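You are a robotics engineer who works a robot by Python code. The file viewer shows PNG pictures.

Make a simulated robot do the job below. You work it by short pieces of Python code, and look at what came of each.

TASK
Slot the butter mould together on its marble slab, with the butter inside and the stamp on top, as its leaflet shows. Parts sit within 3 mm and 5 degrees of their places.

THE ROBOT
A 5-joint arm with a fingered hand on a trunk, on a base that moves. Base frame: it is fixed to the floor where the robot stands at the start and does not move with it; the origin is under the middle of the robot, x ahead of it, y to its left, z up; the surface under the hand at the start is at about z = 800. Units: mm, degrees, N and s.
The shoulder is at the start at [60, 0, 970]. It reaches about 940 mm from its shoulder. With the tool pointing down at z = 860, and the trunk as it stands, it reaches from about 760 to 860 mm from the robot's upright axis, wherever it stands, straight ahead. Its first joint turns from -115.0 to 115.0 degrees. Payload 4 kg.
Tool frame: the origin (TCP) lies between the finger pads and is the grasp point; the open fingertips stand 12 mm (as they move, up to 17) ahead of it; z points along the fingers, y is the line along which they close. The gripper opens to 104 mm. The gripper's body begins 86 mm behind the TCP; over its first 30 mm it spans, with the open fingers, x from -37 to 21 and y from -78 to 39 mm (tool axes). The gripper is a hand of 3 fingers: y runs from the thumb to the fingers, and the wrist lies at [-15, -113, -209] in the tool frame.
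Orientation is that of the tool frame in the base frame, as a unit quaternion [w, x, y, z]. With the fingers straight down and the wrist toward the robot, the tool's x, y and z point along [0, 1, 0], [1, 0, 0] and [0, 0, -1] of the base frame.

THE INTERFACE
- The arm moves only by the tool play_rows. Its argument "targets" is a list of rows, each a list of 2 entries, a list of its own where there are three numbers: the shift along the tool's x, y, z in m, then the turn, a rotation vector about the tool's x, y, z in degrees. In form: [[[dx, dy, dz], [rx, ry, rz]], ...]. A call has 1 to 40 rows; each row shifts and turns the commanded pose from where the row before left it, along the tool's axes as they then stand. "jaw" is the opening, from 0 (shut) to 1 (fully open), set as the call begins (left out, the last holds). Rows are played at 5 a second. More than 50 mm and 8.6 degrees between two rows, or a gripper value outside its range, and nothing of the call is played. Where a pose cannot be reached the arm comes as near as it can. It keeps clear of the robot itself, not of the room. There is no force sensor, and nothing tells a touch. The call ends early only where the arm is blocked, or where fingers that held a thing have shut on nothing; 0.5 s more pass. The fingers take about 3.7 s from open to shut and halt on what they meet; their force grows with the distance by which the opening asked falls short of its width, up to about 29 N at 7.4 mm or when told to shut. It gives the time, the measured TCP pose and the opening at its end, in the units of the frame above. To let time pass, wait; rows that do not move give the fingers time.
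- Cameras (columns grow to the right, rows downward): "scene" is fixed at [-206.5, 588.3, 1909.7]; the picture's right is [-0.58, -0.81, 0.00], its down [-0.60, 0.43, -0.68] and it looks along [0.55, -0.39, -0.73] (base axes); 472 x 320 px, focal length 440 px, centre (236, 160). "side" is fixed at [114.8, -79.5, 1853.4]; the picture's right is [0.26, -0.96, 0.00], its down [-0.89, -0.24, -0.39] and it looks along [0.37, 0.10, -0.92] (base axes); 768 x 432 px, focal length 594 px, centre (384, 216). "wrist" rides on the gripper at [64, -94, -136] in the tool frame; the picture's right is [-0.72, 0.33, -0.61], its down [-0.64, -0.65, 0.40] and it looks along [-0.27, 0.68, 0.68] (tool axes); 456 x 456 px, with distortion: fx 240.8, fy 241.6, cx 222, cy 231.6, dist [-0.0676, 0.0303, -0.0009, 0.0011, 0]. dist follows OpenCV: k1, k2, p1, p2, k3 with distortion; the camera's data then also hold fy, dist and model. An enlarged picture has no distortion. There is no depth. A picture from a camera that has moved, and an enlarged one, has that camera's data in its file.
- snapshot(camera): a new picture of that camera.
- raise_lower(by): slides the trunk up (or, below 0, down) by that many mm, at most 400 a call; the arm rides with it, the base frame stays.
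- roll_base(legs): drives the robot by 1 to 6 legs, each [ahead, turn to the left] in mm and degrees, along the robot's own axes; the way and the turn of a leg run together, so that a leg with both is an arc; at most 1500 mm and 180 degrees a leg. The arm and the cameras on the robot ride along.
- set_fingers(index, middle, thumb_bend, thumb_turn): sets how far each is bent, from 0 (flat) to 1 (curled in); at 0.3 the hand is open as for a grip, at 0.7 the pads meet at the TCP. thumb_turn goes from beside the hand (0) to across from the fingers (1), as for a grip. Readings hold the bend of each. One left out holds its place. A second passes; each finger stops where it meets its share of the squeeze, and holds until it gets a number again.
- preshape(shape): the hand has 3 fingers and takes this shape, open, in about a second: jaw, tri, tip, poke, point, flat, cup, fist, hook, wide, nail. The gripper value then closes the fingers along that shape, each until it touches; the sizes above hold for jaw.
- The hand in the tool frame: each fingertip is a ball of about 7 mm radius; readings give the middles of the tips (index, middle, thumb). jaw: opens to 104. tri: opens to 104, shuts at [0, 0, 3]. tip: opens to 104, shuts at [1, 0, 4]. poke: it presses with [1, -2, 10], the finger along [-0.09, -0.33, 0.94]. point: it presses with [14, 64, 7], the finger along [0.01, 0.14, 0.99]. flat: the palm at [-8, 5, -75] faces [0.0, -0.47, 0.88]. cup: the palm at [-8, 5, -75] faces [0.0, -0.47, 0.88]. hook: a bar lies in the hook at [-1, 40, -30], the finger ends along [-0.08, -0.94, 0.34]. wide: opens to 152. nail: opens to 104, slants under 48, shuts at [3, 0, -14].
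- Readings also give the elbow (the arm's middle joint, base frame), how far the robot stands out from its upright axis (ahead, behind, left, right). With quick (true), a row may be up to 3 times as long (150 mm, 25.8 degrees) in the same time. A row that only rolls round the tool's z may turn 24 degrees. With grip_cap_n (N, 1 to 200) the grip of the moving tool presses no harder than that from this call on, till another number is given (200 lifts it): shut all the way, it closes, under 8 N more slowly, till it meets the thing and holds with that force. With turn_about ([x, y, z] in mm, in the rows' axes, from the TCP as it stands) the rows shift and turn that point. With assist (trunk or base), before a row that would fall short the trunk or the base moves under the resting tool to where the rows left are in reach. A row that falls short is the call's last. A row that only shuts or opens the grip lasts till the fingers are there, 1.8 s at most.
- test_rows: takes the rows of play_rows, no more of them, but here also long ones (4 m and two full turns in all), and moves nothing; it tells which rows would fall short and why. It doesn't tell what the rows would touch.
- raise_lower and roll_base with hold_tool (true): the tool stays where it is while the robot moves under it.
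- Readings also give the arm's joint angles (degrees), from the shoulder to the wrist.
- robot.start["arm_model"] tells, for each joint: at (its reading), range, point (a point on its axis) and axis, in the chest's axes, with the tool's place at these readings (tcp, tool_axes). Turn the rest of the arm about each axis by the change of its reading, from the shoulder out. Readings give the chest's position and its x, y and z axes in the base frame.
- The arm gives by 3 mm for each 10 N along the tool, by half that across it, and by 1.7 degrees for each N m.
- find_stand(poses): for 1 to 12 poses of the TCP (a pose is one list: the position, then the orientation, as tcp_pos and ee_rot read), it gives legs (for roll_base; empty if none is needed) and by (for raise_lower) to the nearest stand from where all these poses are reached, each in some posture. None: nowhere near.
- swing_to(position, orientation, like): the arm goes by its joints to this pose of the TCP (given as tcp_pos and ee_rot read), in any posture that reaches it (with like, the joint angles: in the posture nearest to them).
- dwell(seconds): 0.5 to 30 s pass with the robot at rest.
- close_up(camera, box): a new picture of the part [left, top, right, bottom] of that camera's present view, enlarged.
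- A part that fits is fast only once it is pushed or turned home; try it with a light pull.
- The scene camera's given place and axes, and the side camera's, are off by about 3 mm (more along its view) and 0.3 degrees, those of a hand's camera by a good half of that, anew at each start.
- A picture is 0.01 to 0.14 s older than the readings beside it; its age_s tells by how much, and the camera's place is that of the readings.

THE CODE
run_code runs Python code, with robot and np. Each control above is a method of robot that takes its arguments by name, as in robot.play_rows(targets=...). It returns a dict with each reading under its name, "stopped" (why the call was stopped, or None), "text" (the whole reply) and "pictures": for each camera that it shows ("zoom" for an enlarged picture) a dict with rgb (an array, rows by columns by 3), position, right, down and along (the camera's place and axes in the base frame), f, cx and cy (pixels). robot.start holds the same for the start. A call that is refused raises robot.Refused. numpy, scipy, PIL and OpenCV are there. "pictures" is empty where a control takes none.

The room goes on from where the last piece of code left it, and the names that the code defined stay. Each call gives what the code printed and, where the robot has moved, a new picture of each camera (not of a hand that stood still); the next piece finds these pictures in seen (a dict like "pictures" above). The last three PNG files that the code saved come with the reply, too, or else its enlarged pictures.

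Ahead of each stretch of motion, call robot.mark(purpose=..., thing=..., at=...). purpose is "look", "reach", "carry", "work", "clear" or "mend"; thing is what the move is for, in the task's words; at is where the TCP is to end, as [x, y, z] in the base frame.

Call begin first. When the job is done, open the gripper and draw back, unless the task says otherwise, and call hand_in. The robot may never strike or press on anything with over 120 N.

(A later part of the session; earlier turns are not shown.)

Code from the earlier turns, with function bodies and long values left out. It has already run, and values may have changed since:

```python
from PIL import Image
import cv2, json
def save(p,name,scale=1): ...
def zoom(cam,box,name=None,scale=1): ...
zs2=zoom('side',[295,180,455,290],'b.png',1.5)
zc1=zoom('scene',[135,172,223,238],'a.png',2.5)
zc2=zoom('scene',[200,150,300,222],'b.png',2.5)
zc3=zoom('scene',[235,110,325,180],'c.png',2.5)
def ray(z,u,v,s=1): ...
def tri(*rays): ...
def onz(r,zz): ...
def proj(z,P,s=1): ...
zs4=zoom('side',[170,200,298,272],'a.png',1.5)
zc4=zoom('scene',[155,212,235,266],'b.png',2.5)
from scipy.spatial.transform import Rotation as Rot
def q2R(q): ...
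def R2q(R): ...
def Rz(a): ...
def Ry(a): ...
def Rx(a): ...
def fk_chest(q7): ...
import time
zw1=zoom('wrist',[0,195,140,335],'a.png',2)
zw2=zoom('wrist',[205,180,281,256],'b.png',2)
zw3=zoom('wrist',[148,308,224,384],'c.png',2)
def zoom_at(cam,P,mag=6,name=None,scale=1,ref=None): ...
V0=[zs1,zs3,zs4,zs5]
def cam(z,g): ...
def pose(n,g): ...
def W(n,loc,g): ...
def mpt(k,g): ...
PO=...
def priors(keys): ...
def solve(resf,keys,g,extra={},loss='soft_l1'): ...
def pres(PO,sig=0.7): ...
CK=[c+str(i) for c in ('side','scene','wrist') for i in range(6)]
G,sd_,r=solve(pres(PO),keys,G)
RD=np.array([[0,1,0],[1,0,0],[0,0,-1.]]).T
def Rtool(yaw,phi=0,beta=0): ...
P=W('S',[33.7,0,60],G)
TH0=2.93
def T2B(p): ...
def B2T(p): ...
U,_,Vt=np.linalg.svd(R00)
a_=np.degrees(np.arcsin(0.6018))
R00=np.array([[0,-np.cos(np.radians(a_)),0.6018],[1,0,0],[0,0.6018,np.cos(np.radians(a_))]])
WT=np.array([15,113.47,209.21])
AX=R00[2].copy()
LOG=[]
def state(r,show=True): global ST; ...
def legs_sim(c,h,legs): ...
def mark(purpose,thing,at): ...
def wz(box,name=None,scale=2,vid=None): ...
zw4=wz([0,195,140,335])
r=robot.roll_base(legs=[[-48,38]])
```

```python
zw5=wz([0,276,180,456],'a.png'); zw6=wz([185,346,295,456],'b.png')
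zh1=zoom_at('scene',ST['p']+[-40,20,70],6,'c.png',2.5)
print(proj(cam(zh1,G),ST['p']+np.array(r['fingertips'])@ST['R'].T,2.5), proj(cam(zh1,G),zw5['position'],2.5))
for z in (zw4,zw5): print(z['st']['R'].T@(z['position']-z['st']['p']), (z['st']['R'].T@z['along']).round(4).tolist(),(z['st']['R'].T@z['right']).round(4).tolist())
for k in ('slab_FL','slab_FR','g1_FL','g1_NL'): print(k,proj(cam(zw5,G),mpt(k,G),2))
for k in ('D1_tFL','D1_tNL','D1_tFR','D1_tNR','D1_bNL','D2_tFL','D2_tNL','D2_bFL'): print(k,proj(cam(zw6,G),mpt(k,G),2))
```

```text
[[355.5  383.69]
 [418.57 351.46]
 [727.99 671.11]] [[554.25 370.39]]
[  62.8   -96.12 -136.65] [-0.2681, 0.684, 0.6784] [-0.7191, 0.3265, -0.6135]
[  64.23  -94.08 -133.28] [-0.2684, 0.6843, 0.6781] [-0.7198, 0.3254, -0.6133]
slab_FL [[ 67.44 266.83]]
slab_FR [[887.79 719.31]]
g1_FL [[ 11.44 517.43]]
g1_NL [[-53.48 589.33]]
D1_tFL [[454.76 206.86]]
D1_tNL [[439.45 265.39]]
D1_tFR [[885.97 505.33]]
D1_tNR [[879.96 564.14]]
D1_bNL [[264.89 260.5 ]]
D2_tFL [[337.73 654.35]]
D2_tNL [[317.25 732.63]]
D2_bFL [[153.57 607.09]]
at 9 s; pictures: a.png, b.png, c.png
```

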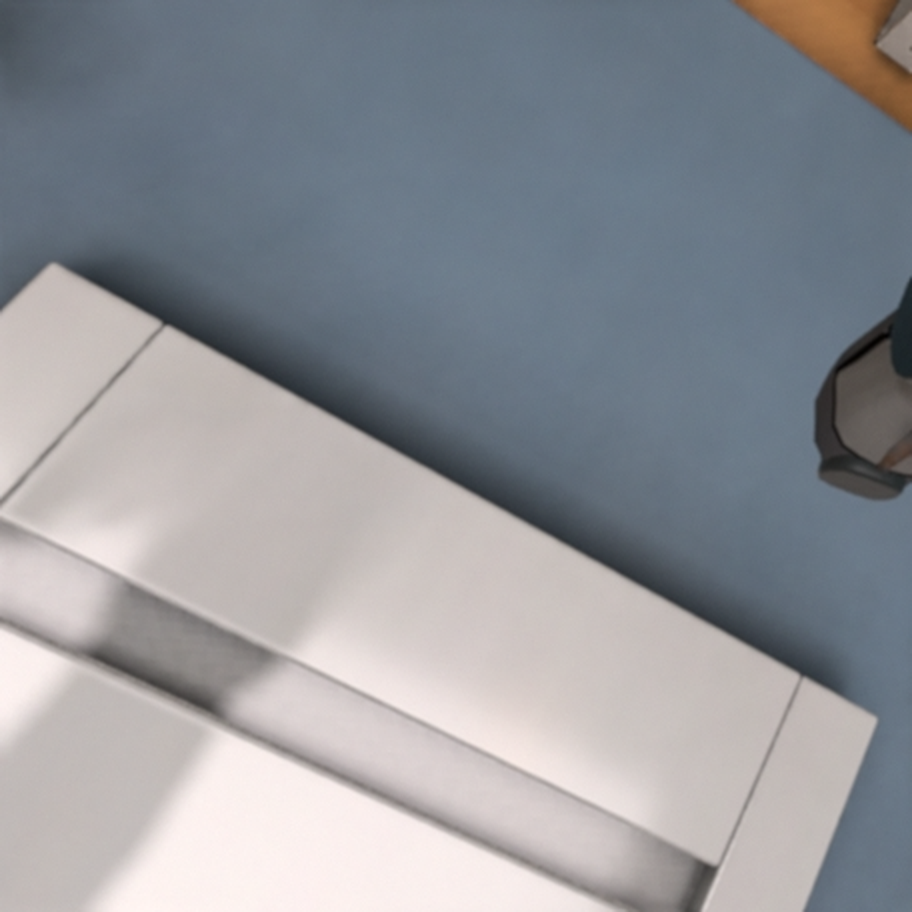

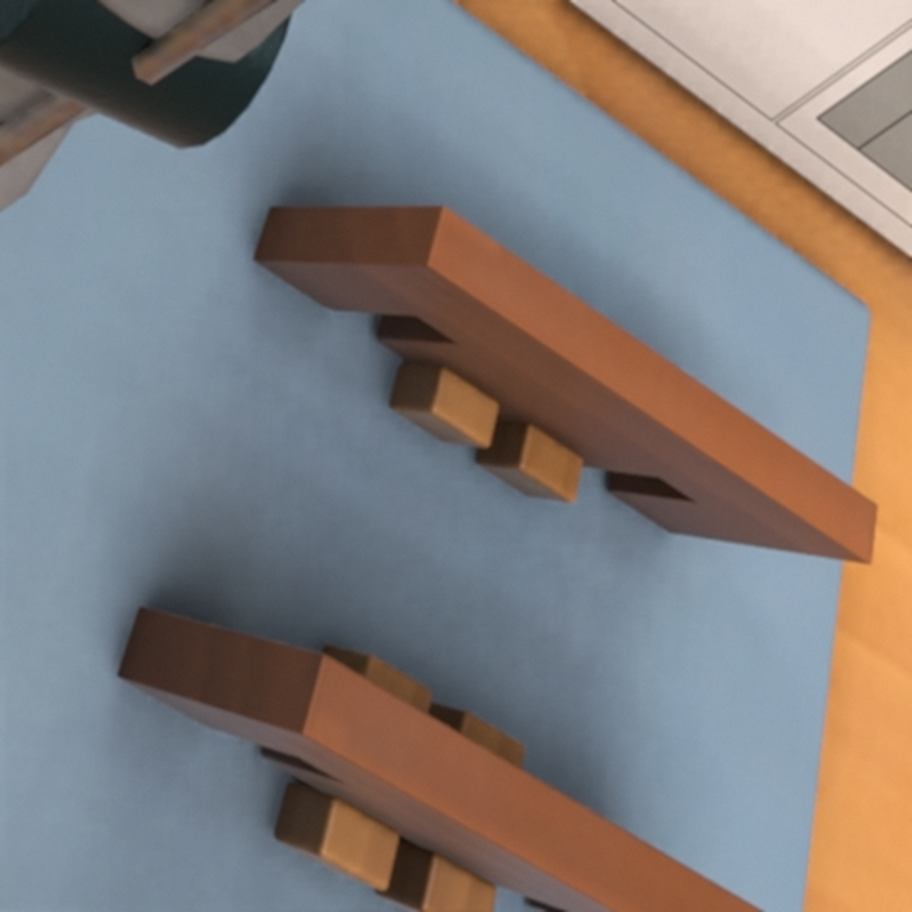

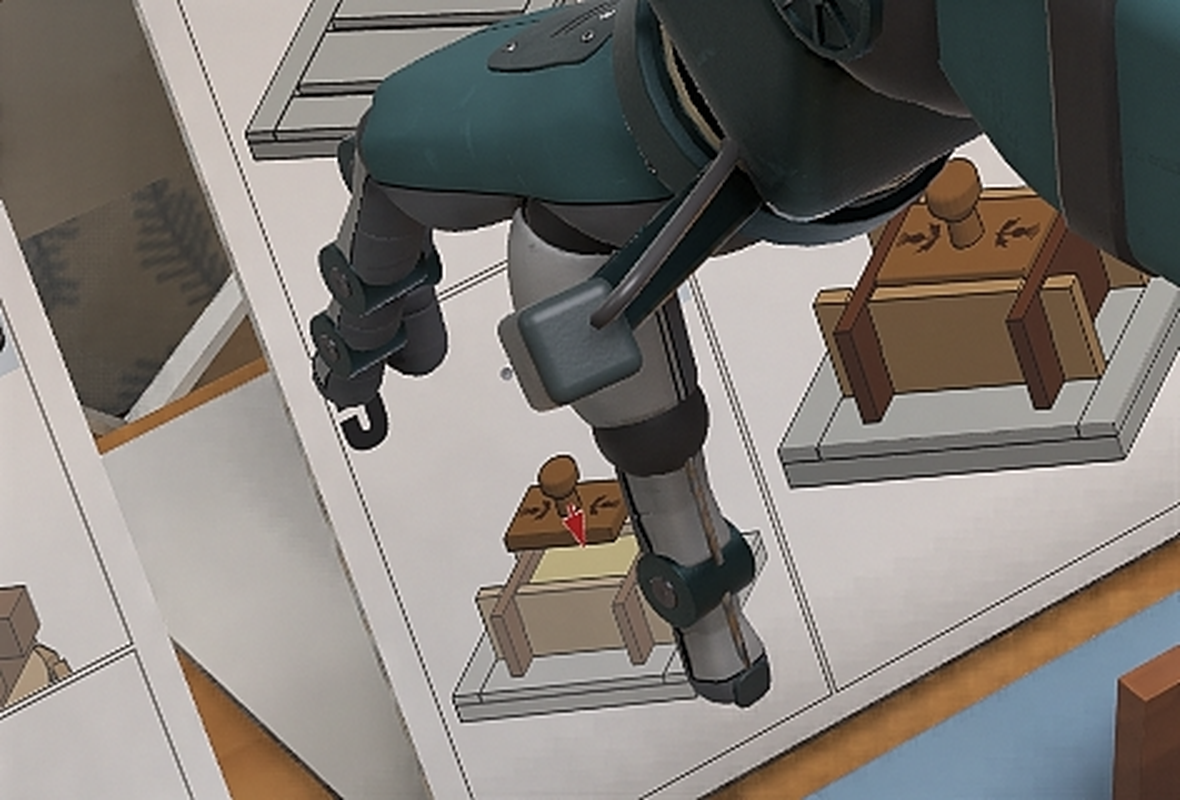

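```python
MOUNT=np.array([63.7,-94.3,-135.5])
def fixw(z):
    z.setdefault('pos_raw',z['position']); z['position']=z['st']['p']+z['st']['R']@MOUNT; return z
for z in (zw1,zw2,zw3): z['st']=LOG[0]
for z in (zw1,zw2,zw3,zw4,zw5,zw6): fixw(z)
_wz=wz
def wz(*a,**k): return fixw(_wz(*a,**k))
PO+=[('slab_FL',zw5,53,261,2),('slab_FR',zw5,879,718,2),('g1_FR',zw5,717,868,2),
     ('D1_tFL',zw6,443,207,2),('D1_tNL',zw6,428,265,2),('D1_tFR',zw6,877,506,2),('D1_tNR',zw6,871,564,2),('D1_bNL',zw6,254,260,2),('D1_bFL',zw6,271,208,2),
     ('D2_tFL',zw6,324,654,2),('D2_tNL',zw6,304,733,2),('D2_bFL',zw6,140,607,2),('D2_bNL',zw6,118,675,2)]
keys=['zm','SL','SW','SH','GL','GW','GP','LL','LT','LH','DL','DH','NP','NW','NZ','DW','DZ','TL','TW','TH','KH']+[n+s for n in('S','L1','L2','D1','D2','T') for s in 'xya']+CK
def vkeys(zs): return sorted({z['vid']+str(i) for z in zs if 'vid' in z for i in range(6)})
G,sd_,r_=solve(pres(PO),keys+vkeys([o[1] for o in PO]),G)
print(np.sqrt(np.mean(r_**2)))
print('; '.join(f'{k} {G[k]:.2f}±{sd_[k]:.2f}' for k in keys))
for n in('S','L1','L2','D1','D2','T'): print(n,B2T(pose(n,G)[0]))
def lat_err(P,R,sh):
    # signed distance of the shoulder from the vertical plane the pose needs (positive: shoulder must go left), and that plane's azimuth
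    w=P-R@WT; a=R@AX; az=np.arctan2(a[1],a[0]); n=np.array([-np.sin(az),np.cos(az)])
    return float(n@(w[:2]-sh[:2])),np.degrees(az),float(np.array([np.cos(az),np.sin(az)])@(w[:2]-sh[:2]))
P=W('L1',[0,0,G['LH']-16],G); R=Rtool(G['L1a'])
e,az,d=lat_err(P,R,ST['sh']); leg=e/np.sin(np.radians(ST['h']-az)); print(e,az,d,leg)
r=robot.roll_base(legs=[[float(leg),0]]); state(r); print(lat_err(P,R,ST['sh']))
```

```text
0.4748161793863135
zm 813.69±2.68; SL 209.76±0.74; SW 149.53±0.57; SH 20.89±0.34; GL 161.70±0.57; GW 11.51±0.21; GP 67.25±0.26; LL 159.81±0.55; LT 9.60±0.08; LH 59.07±0.33; DL 119.94±0.40; DH 51.12±0.25; NP 107.19±0.39; NW 10.83±0.17; NZ 31.98±0.28; DW 10.97±0.17; DZ 24.82±0.24; TL 93.24±0.38; TW 53.35±0.25; TH 10.62±0.40; KH 43.81±0.57; Sx 487.50±1.58; Sy 37.55±1.24; Sa 2.94±0.12; L1x 566.08±1.89; L1y 267.10±1.57; L1a 2.91±0.14; L2x 501.08±1.73; L2y 263.79±1.50; L2a 2.91±0.13; D1x 648.44±2.00; D1y -169.66±1.56; D1a 2.92±0.13; D2x 583.48±1.82; D2y -172.95±1.49; D2a 2.89±0.13; Tx 488.83±1.59; Ty -137.16±1.34; Ta 44.19±0.15; side0 0.34±1.70; side1 0.73±1.90; side2 -5.19±2.28; side3 -0.07±0.09; side4 -0.00±0.09; side5 -0.11±0.11; scene0 0.01±2.21; scene1 1.40±2.09; scene2 -1.06±3.25; scene3 -0.05±0.08; scene4 0.22±0.09; scene5 -0.03±0.10; wrist0 -0.13±1.39; wrist1 0.57±1.34; wrist2 -0.40±2.15; wrist3 -0.03±0.12; wrist4 0.01±0.10; wrist5 -0.01±0.11
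S [488.78  12.59 813.69]
L1 [578.99 237.81 813.69]
L2 [513.91 237.83 813.69]
D1 [ 638.92 -202.58  813.69]
D2 [ 573.87 -202.55  813.69]
T [ 481.18 -161.96  813.69]
216.95370901217044 2.9131996297467015 517.0826918127361 224.16819893648386
t 11.0 stopped: None | tcpT [ 690.38  247.93 1018.8 ] yaw/pitch/roll T [ 0.15 -0.    0.16] grip 103.5 q [75.1, 32.4, 0.0, 64.9, 0.0, 45.6, 0.2]
   baseT [ -8.37 170.99 969.14] headT 75.41 shT [  6.74 229.05 969.14] | chest [ -8.97 171.08 970.3 ] odo [-11.3, 169.9, 78.5] tips [[5.8, 57.5, 3.3], [-10.6, 58.0, 3.7], [-0.1, -59.1, 1.9]]
(-6.071180291542536, np.float64(2.9131996297467015), 458.77255072504096)
at 11 s; pictures: scene, wrist, side
```

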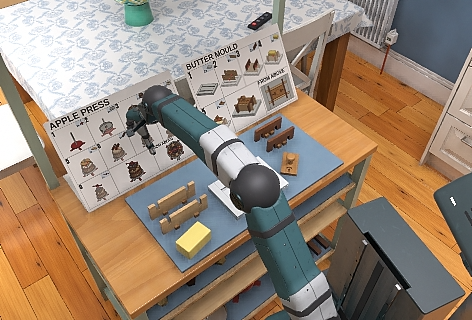

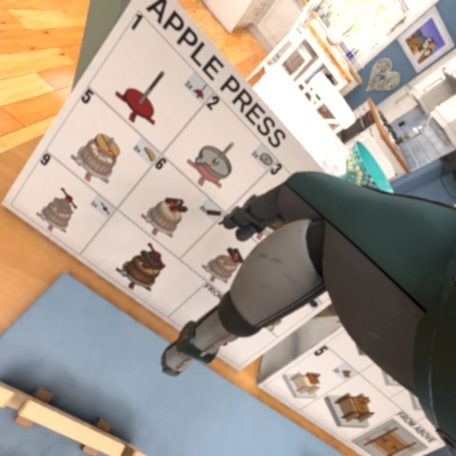

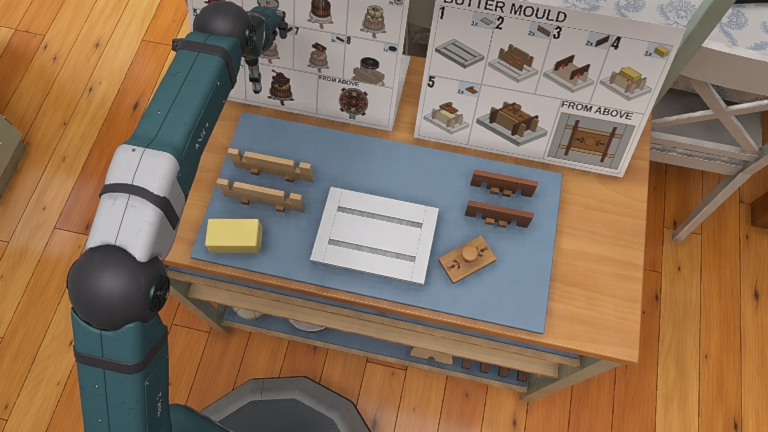

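```python
def zyz(R):
    return Rot.from_matrix(R@R00.T).as_euler('ZYZ',degrees=True)
def manR(P,pitch,roll,sh):
    M=Ry(pitch)@Rz(roll)@R00; l=(M@WT)[1]; d=P[:2]-sh[:2]
    psi=np.degrees(np.arctan2(d[1],d[0])-np.arcsin(l/np.linalg.norm(d)))
    return Rz(psi)@M
from scipy.optimize import brentq
def fit_phi(P,R,sh,pivot=None,axis=None):
    # turn the pose about an axis (default: tool y through the TCP) till it lies in the arm's plane
    pivot=P if pivot is None else pivot; axis=R[:,1] if axis is None else axis
    def mk(a):
        Q=Rot.from_rotvec(np.radians(a)*axis).as_matrix(); return pivot+Q@(P-pivot),Q@R
    a=brentq(lambda a:lat_err(*mk(a),sh)[0],-25,25); return (*mk(a),a)
CMD=[ST['p'].copy(),ST['R'].copy()]
SHS=[]
def new_stand():
    SHS.clear(); SHS.append(ST['sh']); CMD[0]=ST['p'].copy(); CMD[1]=ST['R'].copy()
def SH(): return np.mean(SHS,0)
def rows_from(poses):
    p,R=CMD; rows=[]
    for P,Q in poses:
        rows.append([[float(x) for x in R.T@(P-p)/1000],[float(x) for x in Rot.from_matrix(R.T@Q).as_rotvec(degrees=True)]]); p,R=P,Q
    return rows
def curve(pts,blend=40):
    pts=[np.array(p,float) for p in pts]; out=[pts[0]]
    for i in range(1,len(pts)-1):
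        a,b,c=pts[i-1:i+2]; la=np.linalg.norm(b-a); lc=np.linalg.norm(c-b)
        s=b+(a-b)/la*min(blend,la*.5); e=b+(c-b)/lc*min(blend,lc*.5)
        out+=[(1-t)**2*s+2*t*(1-t)*b+t*t*e for t in np.linspace(0,1,12)]
    out.append(pts[-1]); out=np.array(out)
    return out,np.r_[0,np.cumsum(np.linalg.norm(np.diff(out,axis=0),axis=1)+1e-9)]
def plan(pts,Rend,step=30,astep=6,blend=40,ori=(0,1),n=None,ease=True):
    sh=SH(); c,s=curve([CMD[0]]+list(pts),blend)
    _,p0,r0=zyz(CMD[1]); _,p1,r1=zyz(Rend)
    d0=Rot.from_matrix(CMD[1]@manR(CMD[0],p0,r0,sh).T).as_rotvec(); d1=Rot.from_matrix(Rend@manR(c[-1],p1,r1,sh).T).as_rotvec()
    for N in ([n] if n else range(1,41)):
        t=np.arange(1,N+1)/N; f=(0.35*t+0.65*(3*t*t-2*t**3)) if ease else t
        poses=[]
        for x in f:
            P=np.array([np.interp(x*s[-1],s,c[:,i]) for i in range(3)]); k=np.clip((x-ori[0])/(ori[1]-ori[0]),0,1)
            poses.append((P,Rot.from_rotvec(d0*(1-k)+d1*k).as_matrix()@manR(P,p0+(p1-p0)*k,r0+(r1-r0)*k,sh)))
        rw=np.array(rows_from(poses))
        if np.linalg.norm(rw[:,0],axis=1).max()*1000<=step and np.linalg.norm(rw[:,1],axis=1).max()<=astep: break
    return poses
def play(poses,test=True,pad=0,**kw):
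    rows=rows_from(poses)+[[[0,0,0],[0,0,0]]]*pad
    if test:
        t=robot.test_rows(targets=rows)['text']
        if not t.startswith('every row'): print('NOT PLAYED:',t); return None
    r=robot.play_rows(targets=rows,**kw); state(r); SHS.append(ST['sh'])
    if poses: CMD[0],CMD[1]=poses[-1][0].copy(),poses[-1][1].copy()
    ST['cmd']=(CMD[0].copy(),CMD[1].copy())
    print('   rows',len(rows),'meas-cmd T',B2T(ST['p']-CMD[0]),B2T(Rot.from_matrix(ST['R']@CMD[1].T).as_rotvec(degrees=True)))
    if r['stopped']: print(r['text'])
    return r
new_stand()
Pg=W('L1',[0,3,G['LH']-16],G); Pg,Rg,a=fit_phi(Pg,Rtool(G['L1a']),SH()); print(a)
r=play(plan([Pg+[0,0,110],Pg+[0,0,45]],Rg,step=25,blend=60),jaw=0.35)
```

```text
-0.21509807414384818
t 13.3 stopped: None | tcpT [578.7  239.53 899.  ] yaw/pitch/roll T [-0.01 -0.32 -0.17] grip 35.2 q [75.7, 18.8, 0.0, 105.8, 0.0, 18.1, -0.3]
   baseT [ -8.79 169.09 968.93] headT 75.45 shT [  6.28 227.16 968.93] | chest [ -9.54 169.61 970.4 ] odo [-11.3, 169.7, 78.5] tips [[6.2, 24.9, 4.0], [-11.2, 25.6, 4.0], [-0.1, -26.5, 2.8]]
   rows 10 meas-cmd T [-0.29 -1.28 -2.77] [ 0.04 -0.32  0.  ]
at 13 s; pictures: scene, wrist, side
```

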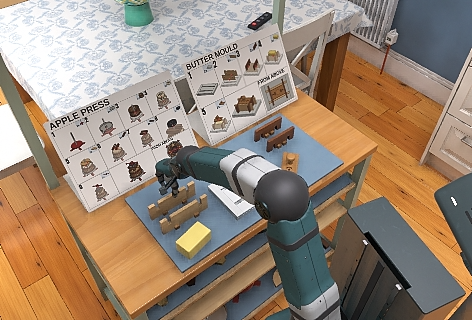

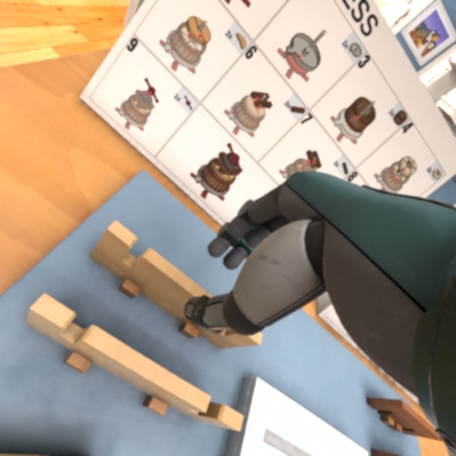

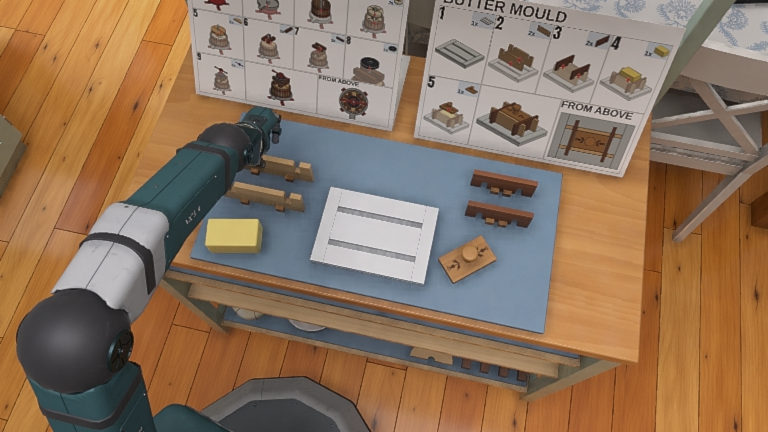

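```python
from scipy.ndimage import map_coordinates, gaussian_filter1d
G.update(rho=0.6,rhoS=0.5,rhoT=1.0,rhoB=3.5,GD=6.,CH=2.,BL=90.,BW=52.,BH=40.,LT=10.)
def prism(prof,t):
    E=[]; n=len(prof); N=[]
    for i in range(n):
        a,b=np.array(prof[i]),np.array(prof[(i+1)%n]); d=(b-a)/np.linalg.norm(b-a); N.append([0,d[1],-d[0]])
    for i in range(n):
        a,b=prof[i],prof[(i+1)%n]
        for s in(1,-1): E.append([[s*t/2,*a],[s*t/2,*b],[s,0,0],N[i]])
        if np.cross(N[i-1],N[i])[0]>0.9: E.append([[-t/2,*a],[t/2,*a],N[i-1],N[i]])
    return E
def boxE(w,l,h): return prism([(-l/2,0),(l/2,0),(l/2,h),(-l/2,h)],w)
_EC={}
DIMK={'L':('LL','LH','LT','NP','NW','NZ','CH'),'D':('DL','DH','LT','GP','DW','DZ','CH'),'S':('SW','SL','SH','GP','GW','GL','GD'),'T':('TW','TL','TH','KH'),'B':('BW','BL','BH')}
def model(n,g):
    key=(n[0],)+tuple(g[k] for k in DIMK[n[0]])
    if key in _EC: return _EC[key]
    t=g['LT']; c=g['CH']
    if n[0]=='L':
        L,H,p,w,z=g['LL']/2,g['LH'],g['NP']/2,g['NW']/2,g['NZ']; pr=[(-L,0),(L,0),(L,H)]
        for s in(p,-p): pr+=[(s+w+c,H),(s+w,H-c),(s+w,z),(s-w,z),(s-w,H-c),(s-w-c,H)]
        E=prism(pr+[(-L,H)],t); B=[[[-t/2,-L,0],[t/2,L,z]]]+[[[-t/2,a,0],[t/2,b,H]] for a,b in((-L,-p-w),(-p+w,p-w),(p+w,L))]
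    elif n[0]=='D':
        L,H,p,w,z=g['DL']/2,g['DH'],g['GP']/2,g['DW']/2,g['DZ']; pr=[(-L,0)]
        for s in(-p,p): pr+=[(s-w-c,0),(s-w,c),(s-w,z),(s+w,z),(s+w,c),(s+w+c,0)]
        E=prism(pr+[(L,0),(L,H),(-L,H)],t); B=[[[-t/2,-L,z],[t/2,L,H]]]+[[[-t/2,a,0],[t/2,b,H]] for a,b in((-L,-p-w),(-p+w,p-w),(p+w,L))]
    elif n=='S':
        w,l,h,p,gw,gl=g['SW']/2,g['SL']/2,g['SH'],g['GP']/2,g['GW']/2,g['GL']/2; E=[]; up=[0,0,1]
        for s in(1,-1):
            E+=[[[s*w,-l,h],[s*w,l,h],up,[s,0,0]],[[-w,s*l,h],[w,s*l,h],up,[0,s,0]]]
            for c0 in(p,-p): E+=[[[c0+s*gw,-gl,h],[c0+s*gw,gl,h],up,[-s,0,0]],[[c0-gw,s*gl,h],[c0+gw,s*gl,h],up,[0,-s,0]]]
        B=[[[a,-l,0],[b,l,h]] for a,b in((-w,-p-gw),(-p+gw,p-gw),(p+gw,w))]+[[[-w,-l,0],[w,-gl,h]],[[-w,gl,0],[w,l,h]]]
    elif n=='T':
        E=boxE(g['TW'],g['TL'],g['TH']); B=[[[-g['TW']/2,-g['TL']/2,0],[g['TW']/2,g['TL']/2,g['TH']]],[[-16,-16,g['KH']-16],[16,16,g['KH']]],[[-9,-9,0],[9,9,g['KH']]]]
    elif n=='B':
        E=boxE(g['BW'],g['BL'],g['BH']); B=[[[-g['BW']/2,-g['BL']/2,0],[g['BW']/2,g['BL']/2,g['BH']]]]
    if len(_EC)>2000: _EC.clear()
    _EC[key]=(np.array(E,float),np.array(B,float)); return _EC[key]
PARTS=['S','L1','L2','D1','D2','T','B']
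def rho(n,g): return g.get('rho'+n,g['rho'])
HOLD=[]
for n,ys in(('L1',(-34,34)),('L2',(-34,34)),('D1',(-12,12)),('D2',(-12,12))):
    p,R=pose(n,G); HOLD.append((p,R,np.array([[[a,y-9,0],[b,y+9,17.5]] for y in ys for a,b in((-14.5,-5.2),(5.2,14.5))])))
def hand_caps(st):
    t=np.array(st['r']['fingertips']); T=lambda x: st['p']+st['R']@np.array(x,float)
    C=[(T(t[0]),T([12,max(t[0][1]+8,28),-35]),11),(T([12,max(t[0][1]+8,28),-35]),T([12,28,-62]),13),(T(t[1]),T([-14,max(t[1][1]+8,28),-35]),11),(T([-14,max(t[1][1]+8,28),-35]),T([-14,28,-62]),13),
       (T(t[2]),T([0,-25,-88]),12),(T(t[2]*.4+np.array([0,-25,-88])*.6),T([0,-25,-88]),17),(T([-5,18,-80]),T([-10,-45,-120]),26),(T([-15,-55,-130]),T([-15,-113,-209]),42)]
    el=np.array(st['r']['elbow']); C+=[(T([-15,-113,-209]),el,52),(el,st['sh'],60)]
    return C,(T([68,-99,-142]),T([30,-105,-190]),19)
def visible(P,c,g,z):
    o=c['position']; ok=np.ones(len(P),bool)
    for p,R,B in [(*pose(n,g),model(n,g)[1]) for n in PARTS]+HOLD:
        a=(P-p)@R; d=(o-p)@R-a; d[np.abs(d)<1e-9]=1e-9
        for lo,hi in B:
            t0=(lo+.05-a)/d; t1=(hi-.05-a)/d
            ok&=~(np.maximum(np.minimum(t0,t1).max(1),0)<np.minimum(np.maximum(t0,t1).min(1),1))
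    if 'st' in z:
        C,cm=hand_caps(z['st'])
        if z['cam']!='wrist': C=C+[cm]
        d=P-o; L=np.linalg.norm(d,axis=1); d=d/L[:,None]
        for a,b,rr in C:
            for s in np.linspace(0,1,int(np.linalg.norm(b-a)/rr*3)+2):
                q=a+(b-a)*s-o; t=d@q
                ok&=~((t>0)&(t<L+2)&(q@q-t*t<rr*rr))
    return ok
def samples(z,n,g,sp=7):
    c=cam(z,g); E,_=model(n,g); p,R=pose(n,g); ol=(c['position']-p)@R; out=[]; r0=rho(n,g)
    for i,(a,b,n1,n2) in enumerate(E):
        L=np.linalg.norm(b-a)
        if L<5: continue
        if min((p+R@a-c['position'])@c['along'],(p+R@b-c['position'])@c['along'])<15: continue
        uv=proj(c,p+np.array([a,b])@R.T); Lp=np.linalg.norm(uv[1]-uv[0]); m=min(.45,max((1+r0*1.3)/L,4/max(Lp,1)))
        if Lp<9: continue
        tt=np.linspace(m,1-m,max(1,int(min(Lp,4000)*(1-2*m)/sp)+1)); e=(b-a)/L; t2=(uv[1]-uv[0])/Lp
        for t in tt:
            q=a+(b-a)*t; v=ol-q; v/=np.linalg.norm(v); f1,f2=n1@v,n2@v
            if f1<=0 and f2<=0: continue
            if f1>0 and f2>0:
                if n=='B' or min(f1,f2)<0.08: continue
                off=-(n1+n2)*0.293
            else:
                mm=np.cross(e,v); mm/=np.linalg.norm(mm); mm*=np.sign(mm@(n1+n2)); off=-(n1+n2)+mm
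            out.append([i,t,*off,*q,*t2])
    if not out: return np.zeros((0,10)),np.zeros((0,2))
    out=np.array(out); uv=proj(c,p+(out[:,5:8]+r0*out[:,2:5])@R.T); H,Wd=z['rgb'].shape[:2]
    ok=(uv[:,0]>5)&(uv[:,1]>5)&(uv[:,0]<Wd-5)&(uv[:,1]<H-5); out,uv=out[ok],uv[ok]
    if len(out)==0: return out,uv
    ok=visible(p+out[:,5:8]@R.T,c,g,z); return out[ok],uv[ok]
def measure(z,n,g,Rr=4,thr=4):
    S,uv=samples(z,n,g)
    if len(S)==0: return None
    t2=S[:,8:10]; n2=np.stack([-t2[:,1],t2[:,0]],1); ds=np.arange(-Rr-2,Rr+2.01,.25); dt=np.arange(-3,3.1,1)
    X=uv[:,None,None,:]+n2[:,None,None,:]*ds[None,:,None,None]+t2[:,None,None,:]*dt[None,None,:,None]-0.5
    im=z['rgb'].astype(float)
    pr=np.stack([map_coordinates(im[...,k],[X[...,1],X[...,0]],order=1,mode='nearest').mean(2) for k in range(3)],-1)
    gr=np.linalg.norm(gaussian_filter1d(pr,2.2,axis=1,order=1),axis=2)*4
    pk=(gr>=np.roll(gr,1,1))&(gr>np.roll(gr,-1,1))&(np.abs(ds)<=Rr)
    sc=np.where(pk,np.minimum(gr,40)**.7*np.exp(-.5*(ds/(Rr*.8))**2),0); j=sc.argmax(1); ii=np.arange(len(j)); j=np.clip(j,1,len(ds)-2)
    a,b,c=gr[ii,j-1],gr[ii,j],gr[ii,j+1]; d=ds[j]+.25*np.clip(.5*(a-c)/(a-2*b+c-1e-9),-1,1); ok=(sc.max(1)>0)&(b>thr)
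    if ok.sum()==0: return None
    return dict(z=z,n=n,i=S[ok,0].astype(int),t=S[ok,1],off=S[ok,2:5],n2=n2[ok],obs=(uv+n2*d[:,None])[ok],w=np.minimum(1,b[ok]/12))
def eres1(m,g,c=None):
    E,_=model(m['n'],g); p,R=pose(m['n'],g); e=E[m['i']]
    q=e[:,0]+(e[:,1]-e[:,0])*m['t'][:,None]+rho(m['n'],g)*m['off']
    return ((proj(c or cam(m['z'],g),p+q@R.T)-m['obs'])*m['n2']).sum(1)
def eres(M,sig=0.35):
    def f(g):
        cs={}; out=[]
        for m in M:
            if id(m['z']) not in cs: cs[id(m['z'])]=cam(m['z'],g)
            out.append(eres1(m,g,cs[id(m['z'])])*m['w']/sig)
        return np.concatenate(out)
    return f
def efit(views,parts,keys,g,radii=(8,4,2.5),extra={},show=True,sig=0.35):
    for Rr in radii:
        M=[m for z in views for n in z.get('parts',parts) if n in parts for m in [measure(z,n,g,Rr)] if m]
        g,sd,r=solve(eres(M,sig),keys,g,extra,loss='cauchy')
    rr=np.concatenate([eres1(m,g) for m in M])
    if show: print('edge pts',len(rr),'median px %.2f'%np.median(np.abs(rr)),'out %.2f'%np.mean(np.abs(rr)>1))
    return g,sd,M
def overlay(z,g,name,parts=None,s=2,M=None):
    im=cv2.resize(np.ascontiguousarray(z['rgb']).astype(np.uint8),None,fx=s,fy=s,interpolation=cv2.INTER_CUBIC)
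    for n in parts or PARTS:
        S,uv=samples(z,n,g,sp=5)
        for u,v in uv*s-.5: cv2.circle(im,(int(round(u*16)),int(round(v*16))),14,(255,0,0) if n!='S' else (0,0,255),-1,cv2.LINE_AA,4)
    if name: Image.fromarray(im).save(name)
    return im
_za=zoom_at
def zoom_at(*a,**k):
    z=_za(*a,**k); z['st']=ST; return z
for z in V0+[zc1,zc2,zc3,zc4,zs2]: z['st']=LOG[0]
zw7=wz([15,205,195,385]); zw8=wz([165,296,325,456]); zw9=wz([340,340,456,456])
overlay(zw7,G,'a.png'); overlay(zw8,G,'b.png'); overlay(zs4,G,'c.png',s=1.5)
print(ST['R'].T@(zw7['pos_raw']-ST['p']))
```

```text
[  65.25  -94.92 -136.23]
at 13 s; pictures: a.png, b.png, c.png
```

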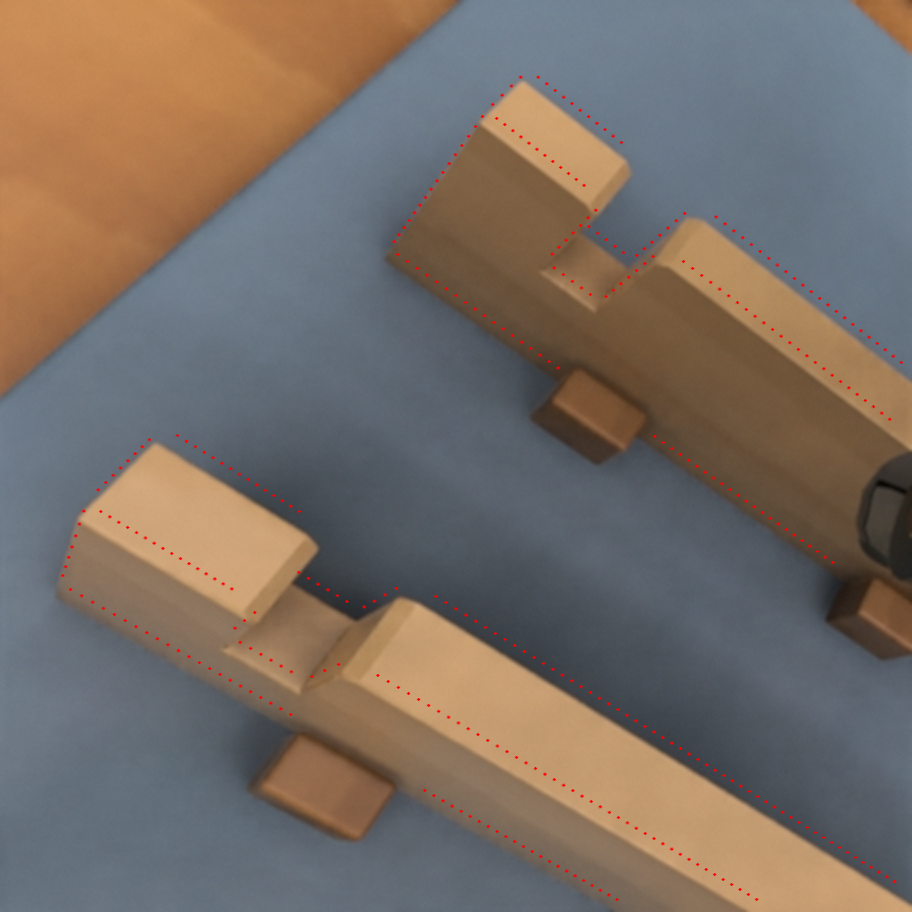

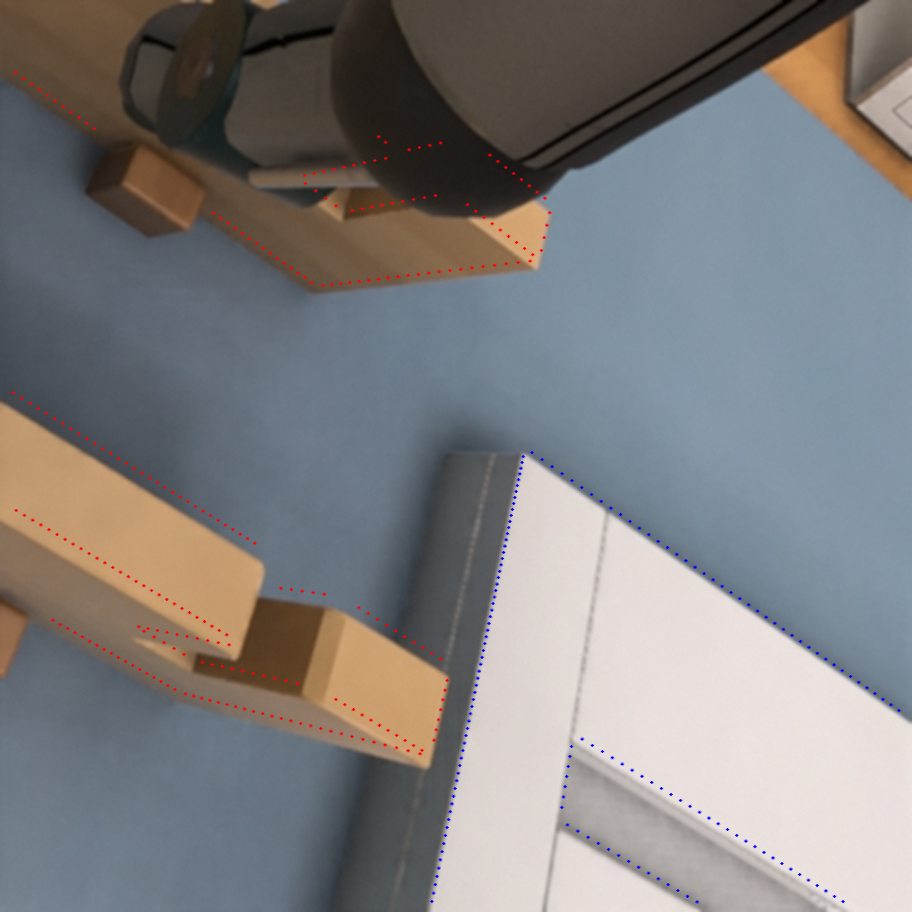

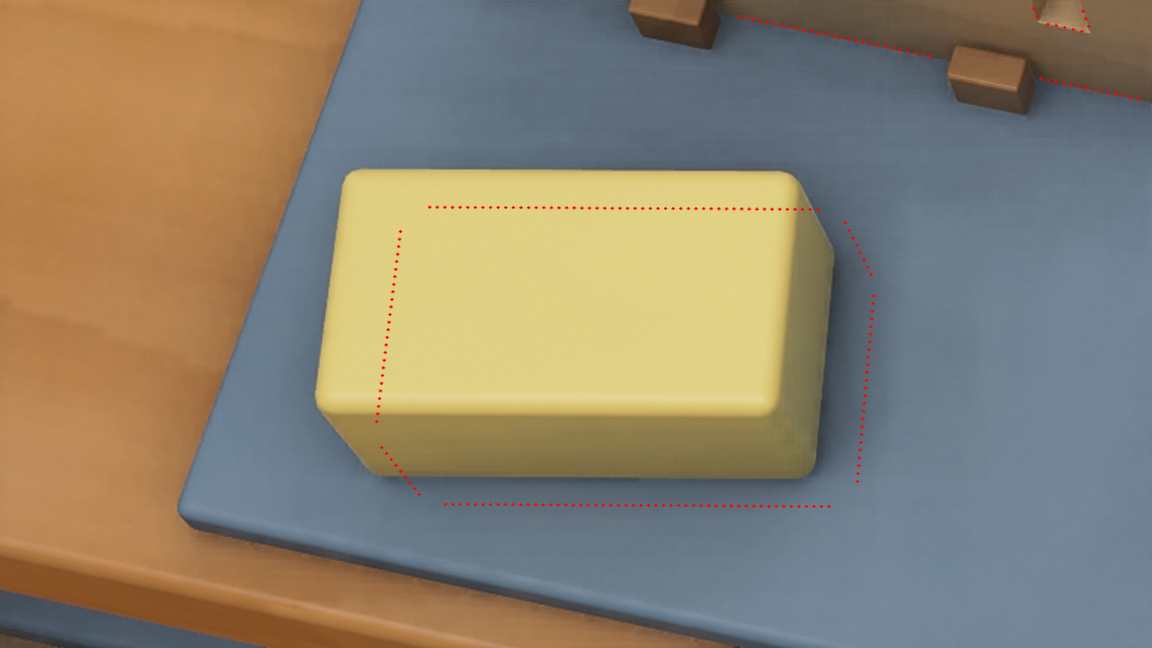

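```python
def hand_caps(st):
    t=np.array(st['r']['fingertips']); T=lambda x: st['p']+st['R']@np.array(x,float)
    C=[(T(t[0]),T([12,max(t[0][1]+8,28),-35]),11),(T([12,max(t[0][1]+8,28),-35]),T([12,28,-62]),13),(T(t[1]),T([-14,max(t[1][1]+8,28),-35]),11),(T([-14,max(t[1][1]+8,28),-35]),T([-14,28,-62]),13),
       (T(t[2]),T([0,-35,-44]),12),(T([0,-35,-44]),T([0,-25,-55]),15),(T([0,-23,-56]),T([0,-12,-68]),19),(T([-5,18,-80]),T([-10,-45,-120]),26),(T([-15,-55,-130]),T([-15,-113,-209]),42)]
    el=np.array(st['r']['elbow']); C+=[(T([-15,-113,-209]),el,52),(el,st['sh'],60)]
    return C,(T([68,-99,-142]),T([30,-105,-190]),19)
G.update(Bx=413,By=285.5,BL=92,BW=53,BH=42)
G,_,_=efit([zs4,V0[11]],['B'],['Bx','By','Ba','BL','BW','BH'],G,radii=(12,6,3))
vk=vkeys([zw7])
G,_,_=efit([zw7,zw8,zw9],PARTS[:5],vk,G,radii=(10,6,3),extra={k:(0,3 if int(k[-1])<3 else .3) for k in vk})
vk=vkeys([zw4])
G,_,_=efit([zw4],PARTS[:5],vk,G,radii=(8,4,3),extra={k:(0,2 if int(k[-1])<3 else .1) for k in vk})
VA=V0+[zw4,zw5,zw6,zw7,zw8,zw9]
keys=['zm','SL','SW','SH','GL','GW','GP','LL','LT','LH','DL','DH','NP','NW','NZ','DW','DZ','TL','TW','TH','BL','BW','BH','rho','rhoB']+[n+s for n in PARTS for s in 'xya']+CK
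t0=time.time()
G,sd_,M=efit(VA,PARTS,keys+vkeys(VA),G,radii=(3,2),sig=0.6); print(time.time()-t0)
print('; '.join(f'{k} {G[k]:.2f}±{sd_[k]:.2f}' for k in keys+vkeys(VA)))
for n in PARTS: print(n,B2T(pose(n,G)[0]))
overlay(zw7,G,'a.png'); overlay(V0[4],G,'b.png'); overlay(V0[11],G,'c.png',s=2.5);
```

```text
edge pts 213 median px 0.09 out 0.00
edge pts 534 median px 0.45 out 0.06
edge pts 82 median px 0.23 out 0.04
edge pts 4766 median px 0.11 out 0.01
12.279342412948608
zm 813.07±2.19; SL 209.86±0.38; SW 149.95±0.27; SH 21.42±0.07; GL 162.64±0.30; GW 11.49±0.03; GP 67.01±0.12; LL 159.74±0.29; LT 9.99±0.05; LH 59.59±0.13; DL 119.78±0.23; DH 51.58±0.12; NP 106.98±0.20; NW 10.95±0.07; NZ 32.41±0.10; DW 11.27±0.08; DZ 25.97±0.12; TL 93.74±0.18; TW 53.49±0.12; TH 11.55±0.10; BL 92.88±0.30; BW 52.91±0.31; BH 43.74±0.18; rho 0.24±0.09; rhoB 3.80±0.50; Sx 486.39±1.33; Sy 37.31±1.30; Sa 3.06±0.10; L1x 564.23±1.55; L1y 266.72±1.43; L1a 3.07±0.10; L2x 499.36±1.46; L2y 263.26±1.35; L2a 3.05±0.10; D1x 647.60±1.54; D1y -169.30±1.58; D1a 3.08±0.10; D2x 582.71±1.45; D2y -172.79±1.49; D2a 3.08±0.10; Tx 488.15±1.31; Ty -137.06±1.35; Ta 44.36±0.11; Bx 411.97±1.37; By 286.13±1.26; Ba 15.15±0.10; side0 1.93±1.08; side1 0.54±1.20; side2 -4.05±1.89; side3 -0.13±0.03; side4 -0.09±0.05; side5 -0.25±0.09; scene0 2.03±1.39; scene1 3.92±1.50; scene2 0.64±2.03; scene3 0.02±0.03; scene4 0.17±0.07; scene5 -0.13±0.07; wrist0 0.61±1.45; wrist1 0.76±1.26; wrist2 -1.14±1.99; wrist3 -0.06±0.08; wrist4 -0.07±0.08; wrist5 -0.03±0.08; v0_0 -0.06±0.33; v0_1 -0.32±0.38; v0_2 -0.13±0.33; v0_3 -0.03±0.07; v0_4 0.03±0.08; v0_5 -0.02±0.07; v2_0 0.15±0.34; v2_1 0.21±0.36; v2_2 -0.25±0.35; v2_3 -0.07±0.08; v2_4 0.09±0.08; v2_5 -0.02±0.07; v3_0 0.06±0.33; v3_1 0.59±0.47; v3_2 0.55±0.37; v3_3 0.04±0.06; v3_4 -0.16±0.08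; v3_5 -0.03±0.06; v5_0 -0.10±0.38; v5_1 -0.30±0.41; v5_2 -0.05±0.32; v5_3 0.03±0.06; v5_4 -0.03±0.07; v5_5 0.06±0.06
S [487.66  12.4  813.07]
L1 [577.13 237.53 813.07]
L2 [512.16 237.39 813.07]
D1 [ 638.1  -202.18  813.07]
D2 [ 573.11 -202.35  813.07]
T [ 480.51 -161.83  813.07]
B [426.06 264.7  813.07]
at 13 s; pictures: a.png, b.png, c.png
```

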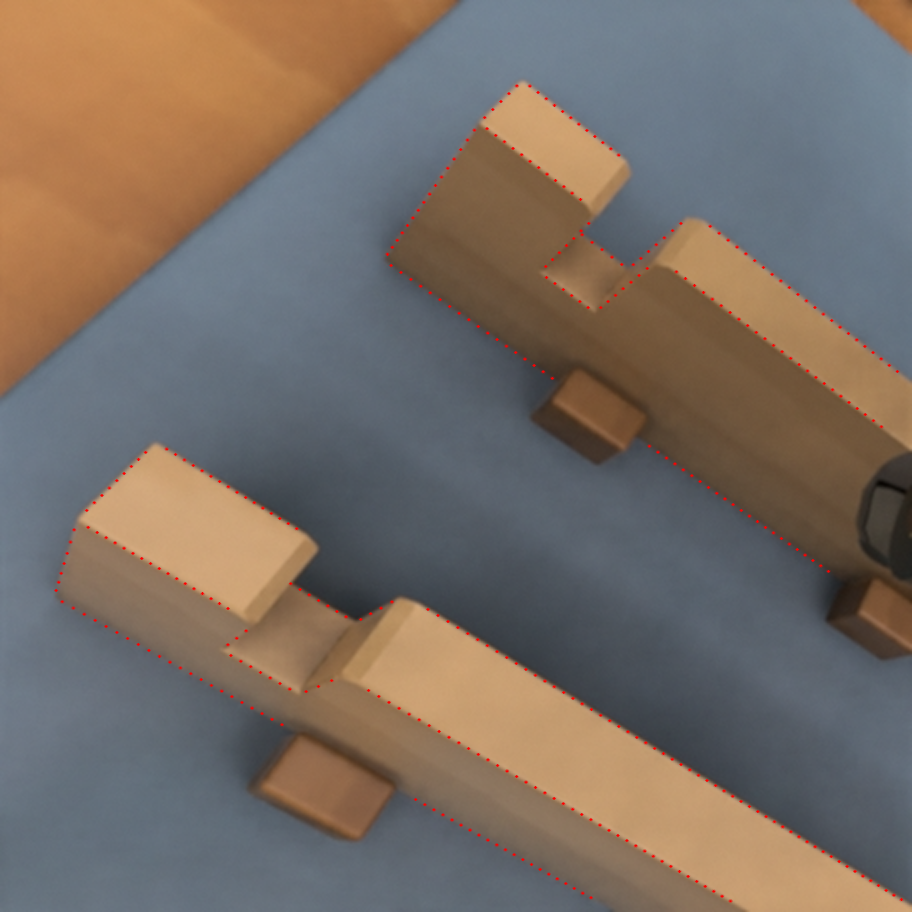

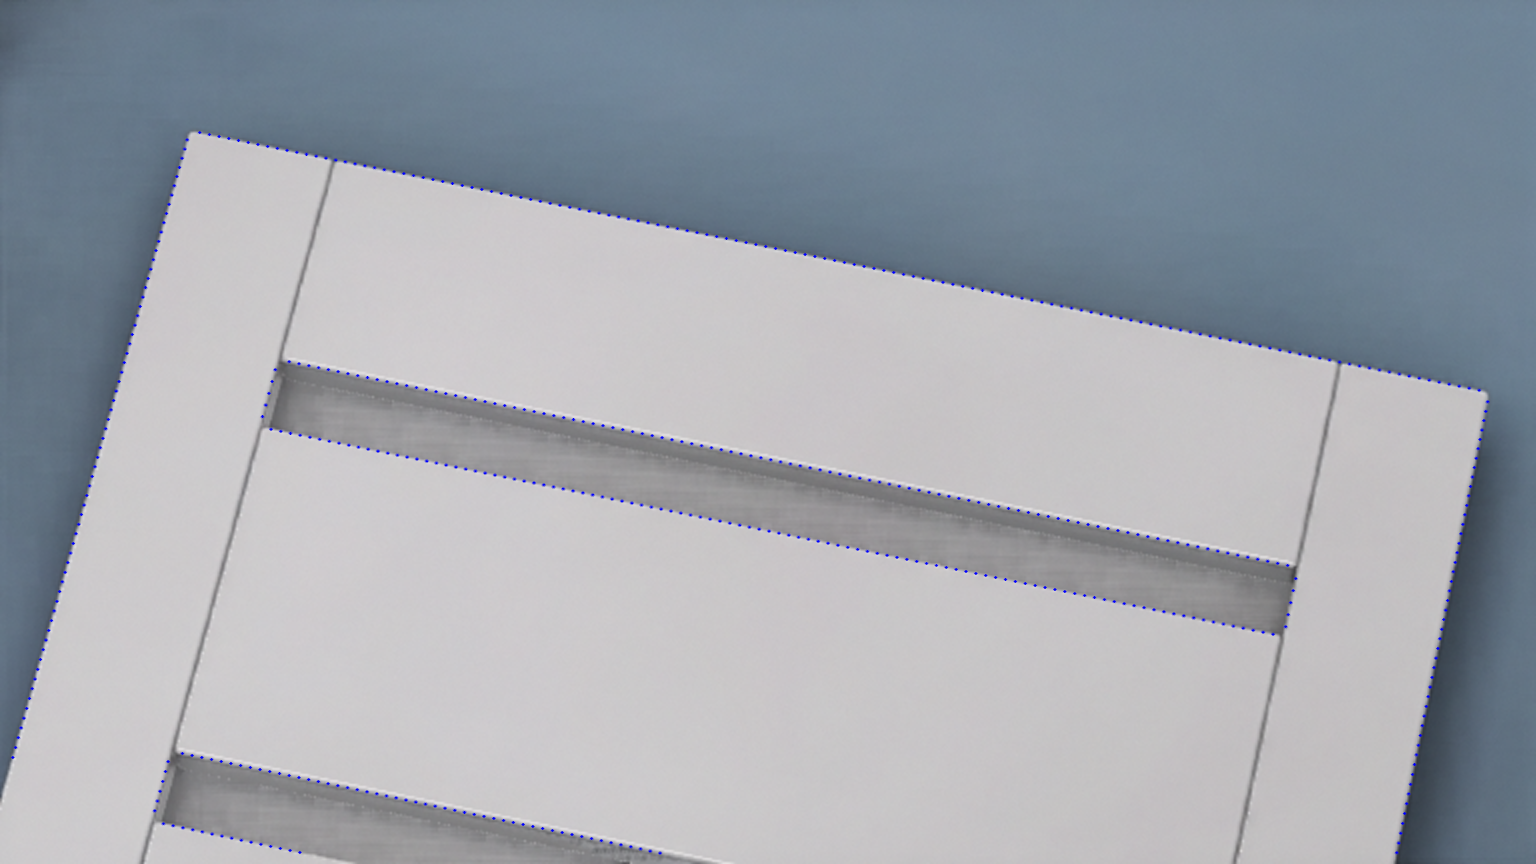

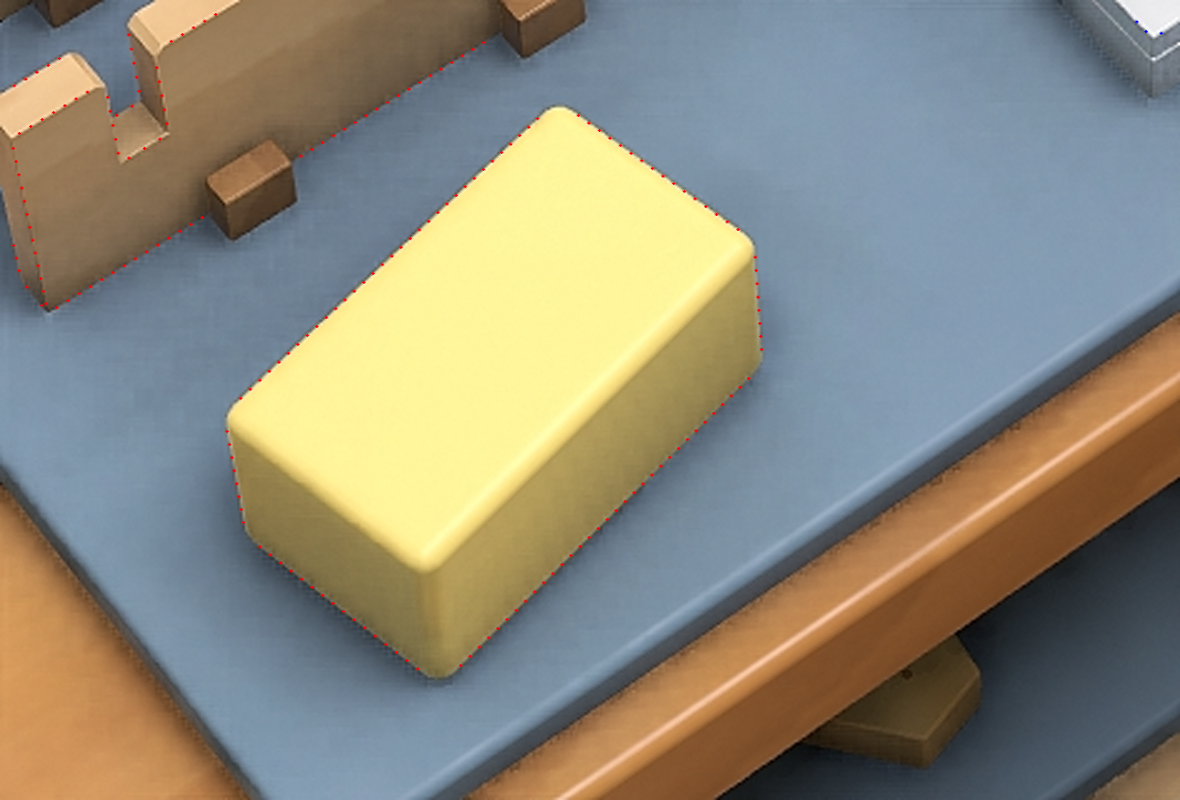

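```python
def tipover(z,g,name,s=2,parts=None):
    im=overlay(z,g,None,parts,s); st=z['st']; c=cam(z,g)
    for t in st['p']+np.array(st['r']['fingertips'])@st['R'].T:
        d=t-c['position']; d/=np.linalg.norm(d); a=np.cross(d,[0,0,1.]); a/=np.linalg.norm(a); b=np.cross(d,a)
        th=np.linspace(0,2*np.pi,36)[:,None]
        for u,v in proj(c,t+7*(a*np.cos(th)+b*np.sin(th)),s): cv2.circle(im,(int(u*16),int(v*16)),14,(0,255,0),-1,cv2.LINE_AA,4)
    Image.fromarray(im).save(name)
z=wz([175,230,285,340]); tipover(z,G,'a.png')
z=zoom_at('scene',ST['p']); tipover(z,G,'b.png',2.5)
z=zoom_at('side',ST['p']); tipover(z,G,'c.png',2)
```

```text
at 13 s; pictures: a.png, b.png, c.png
```

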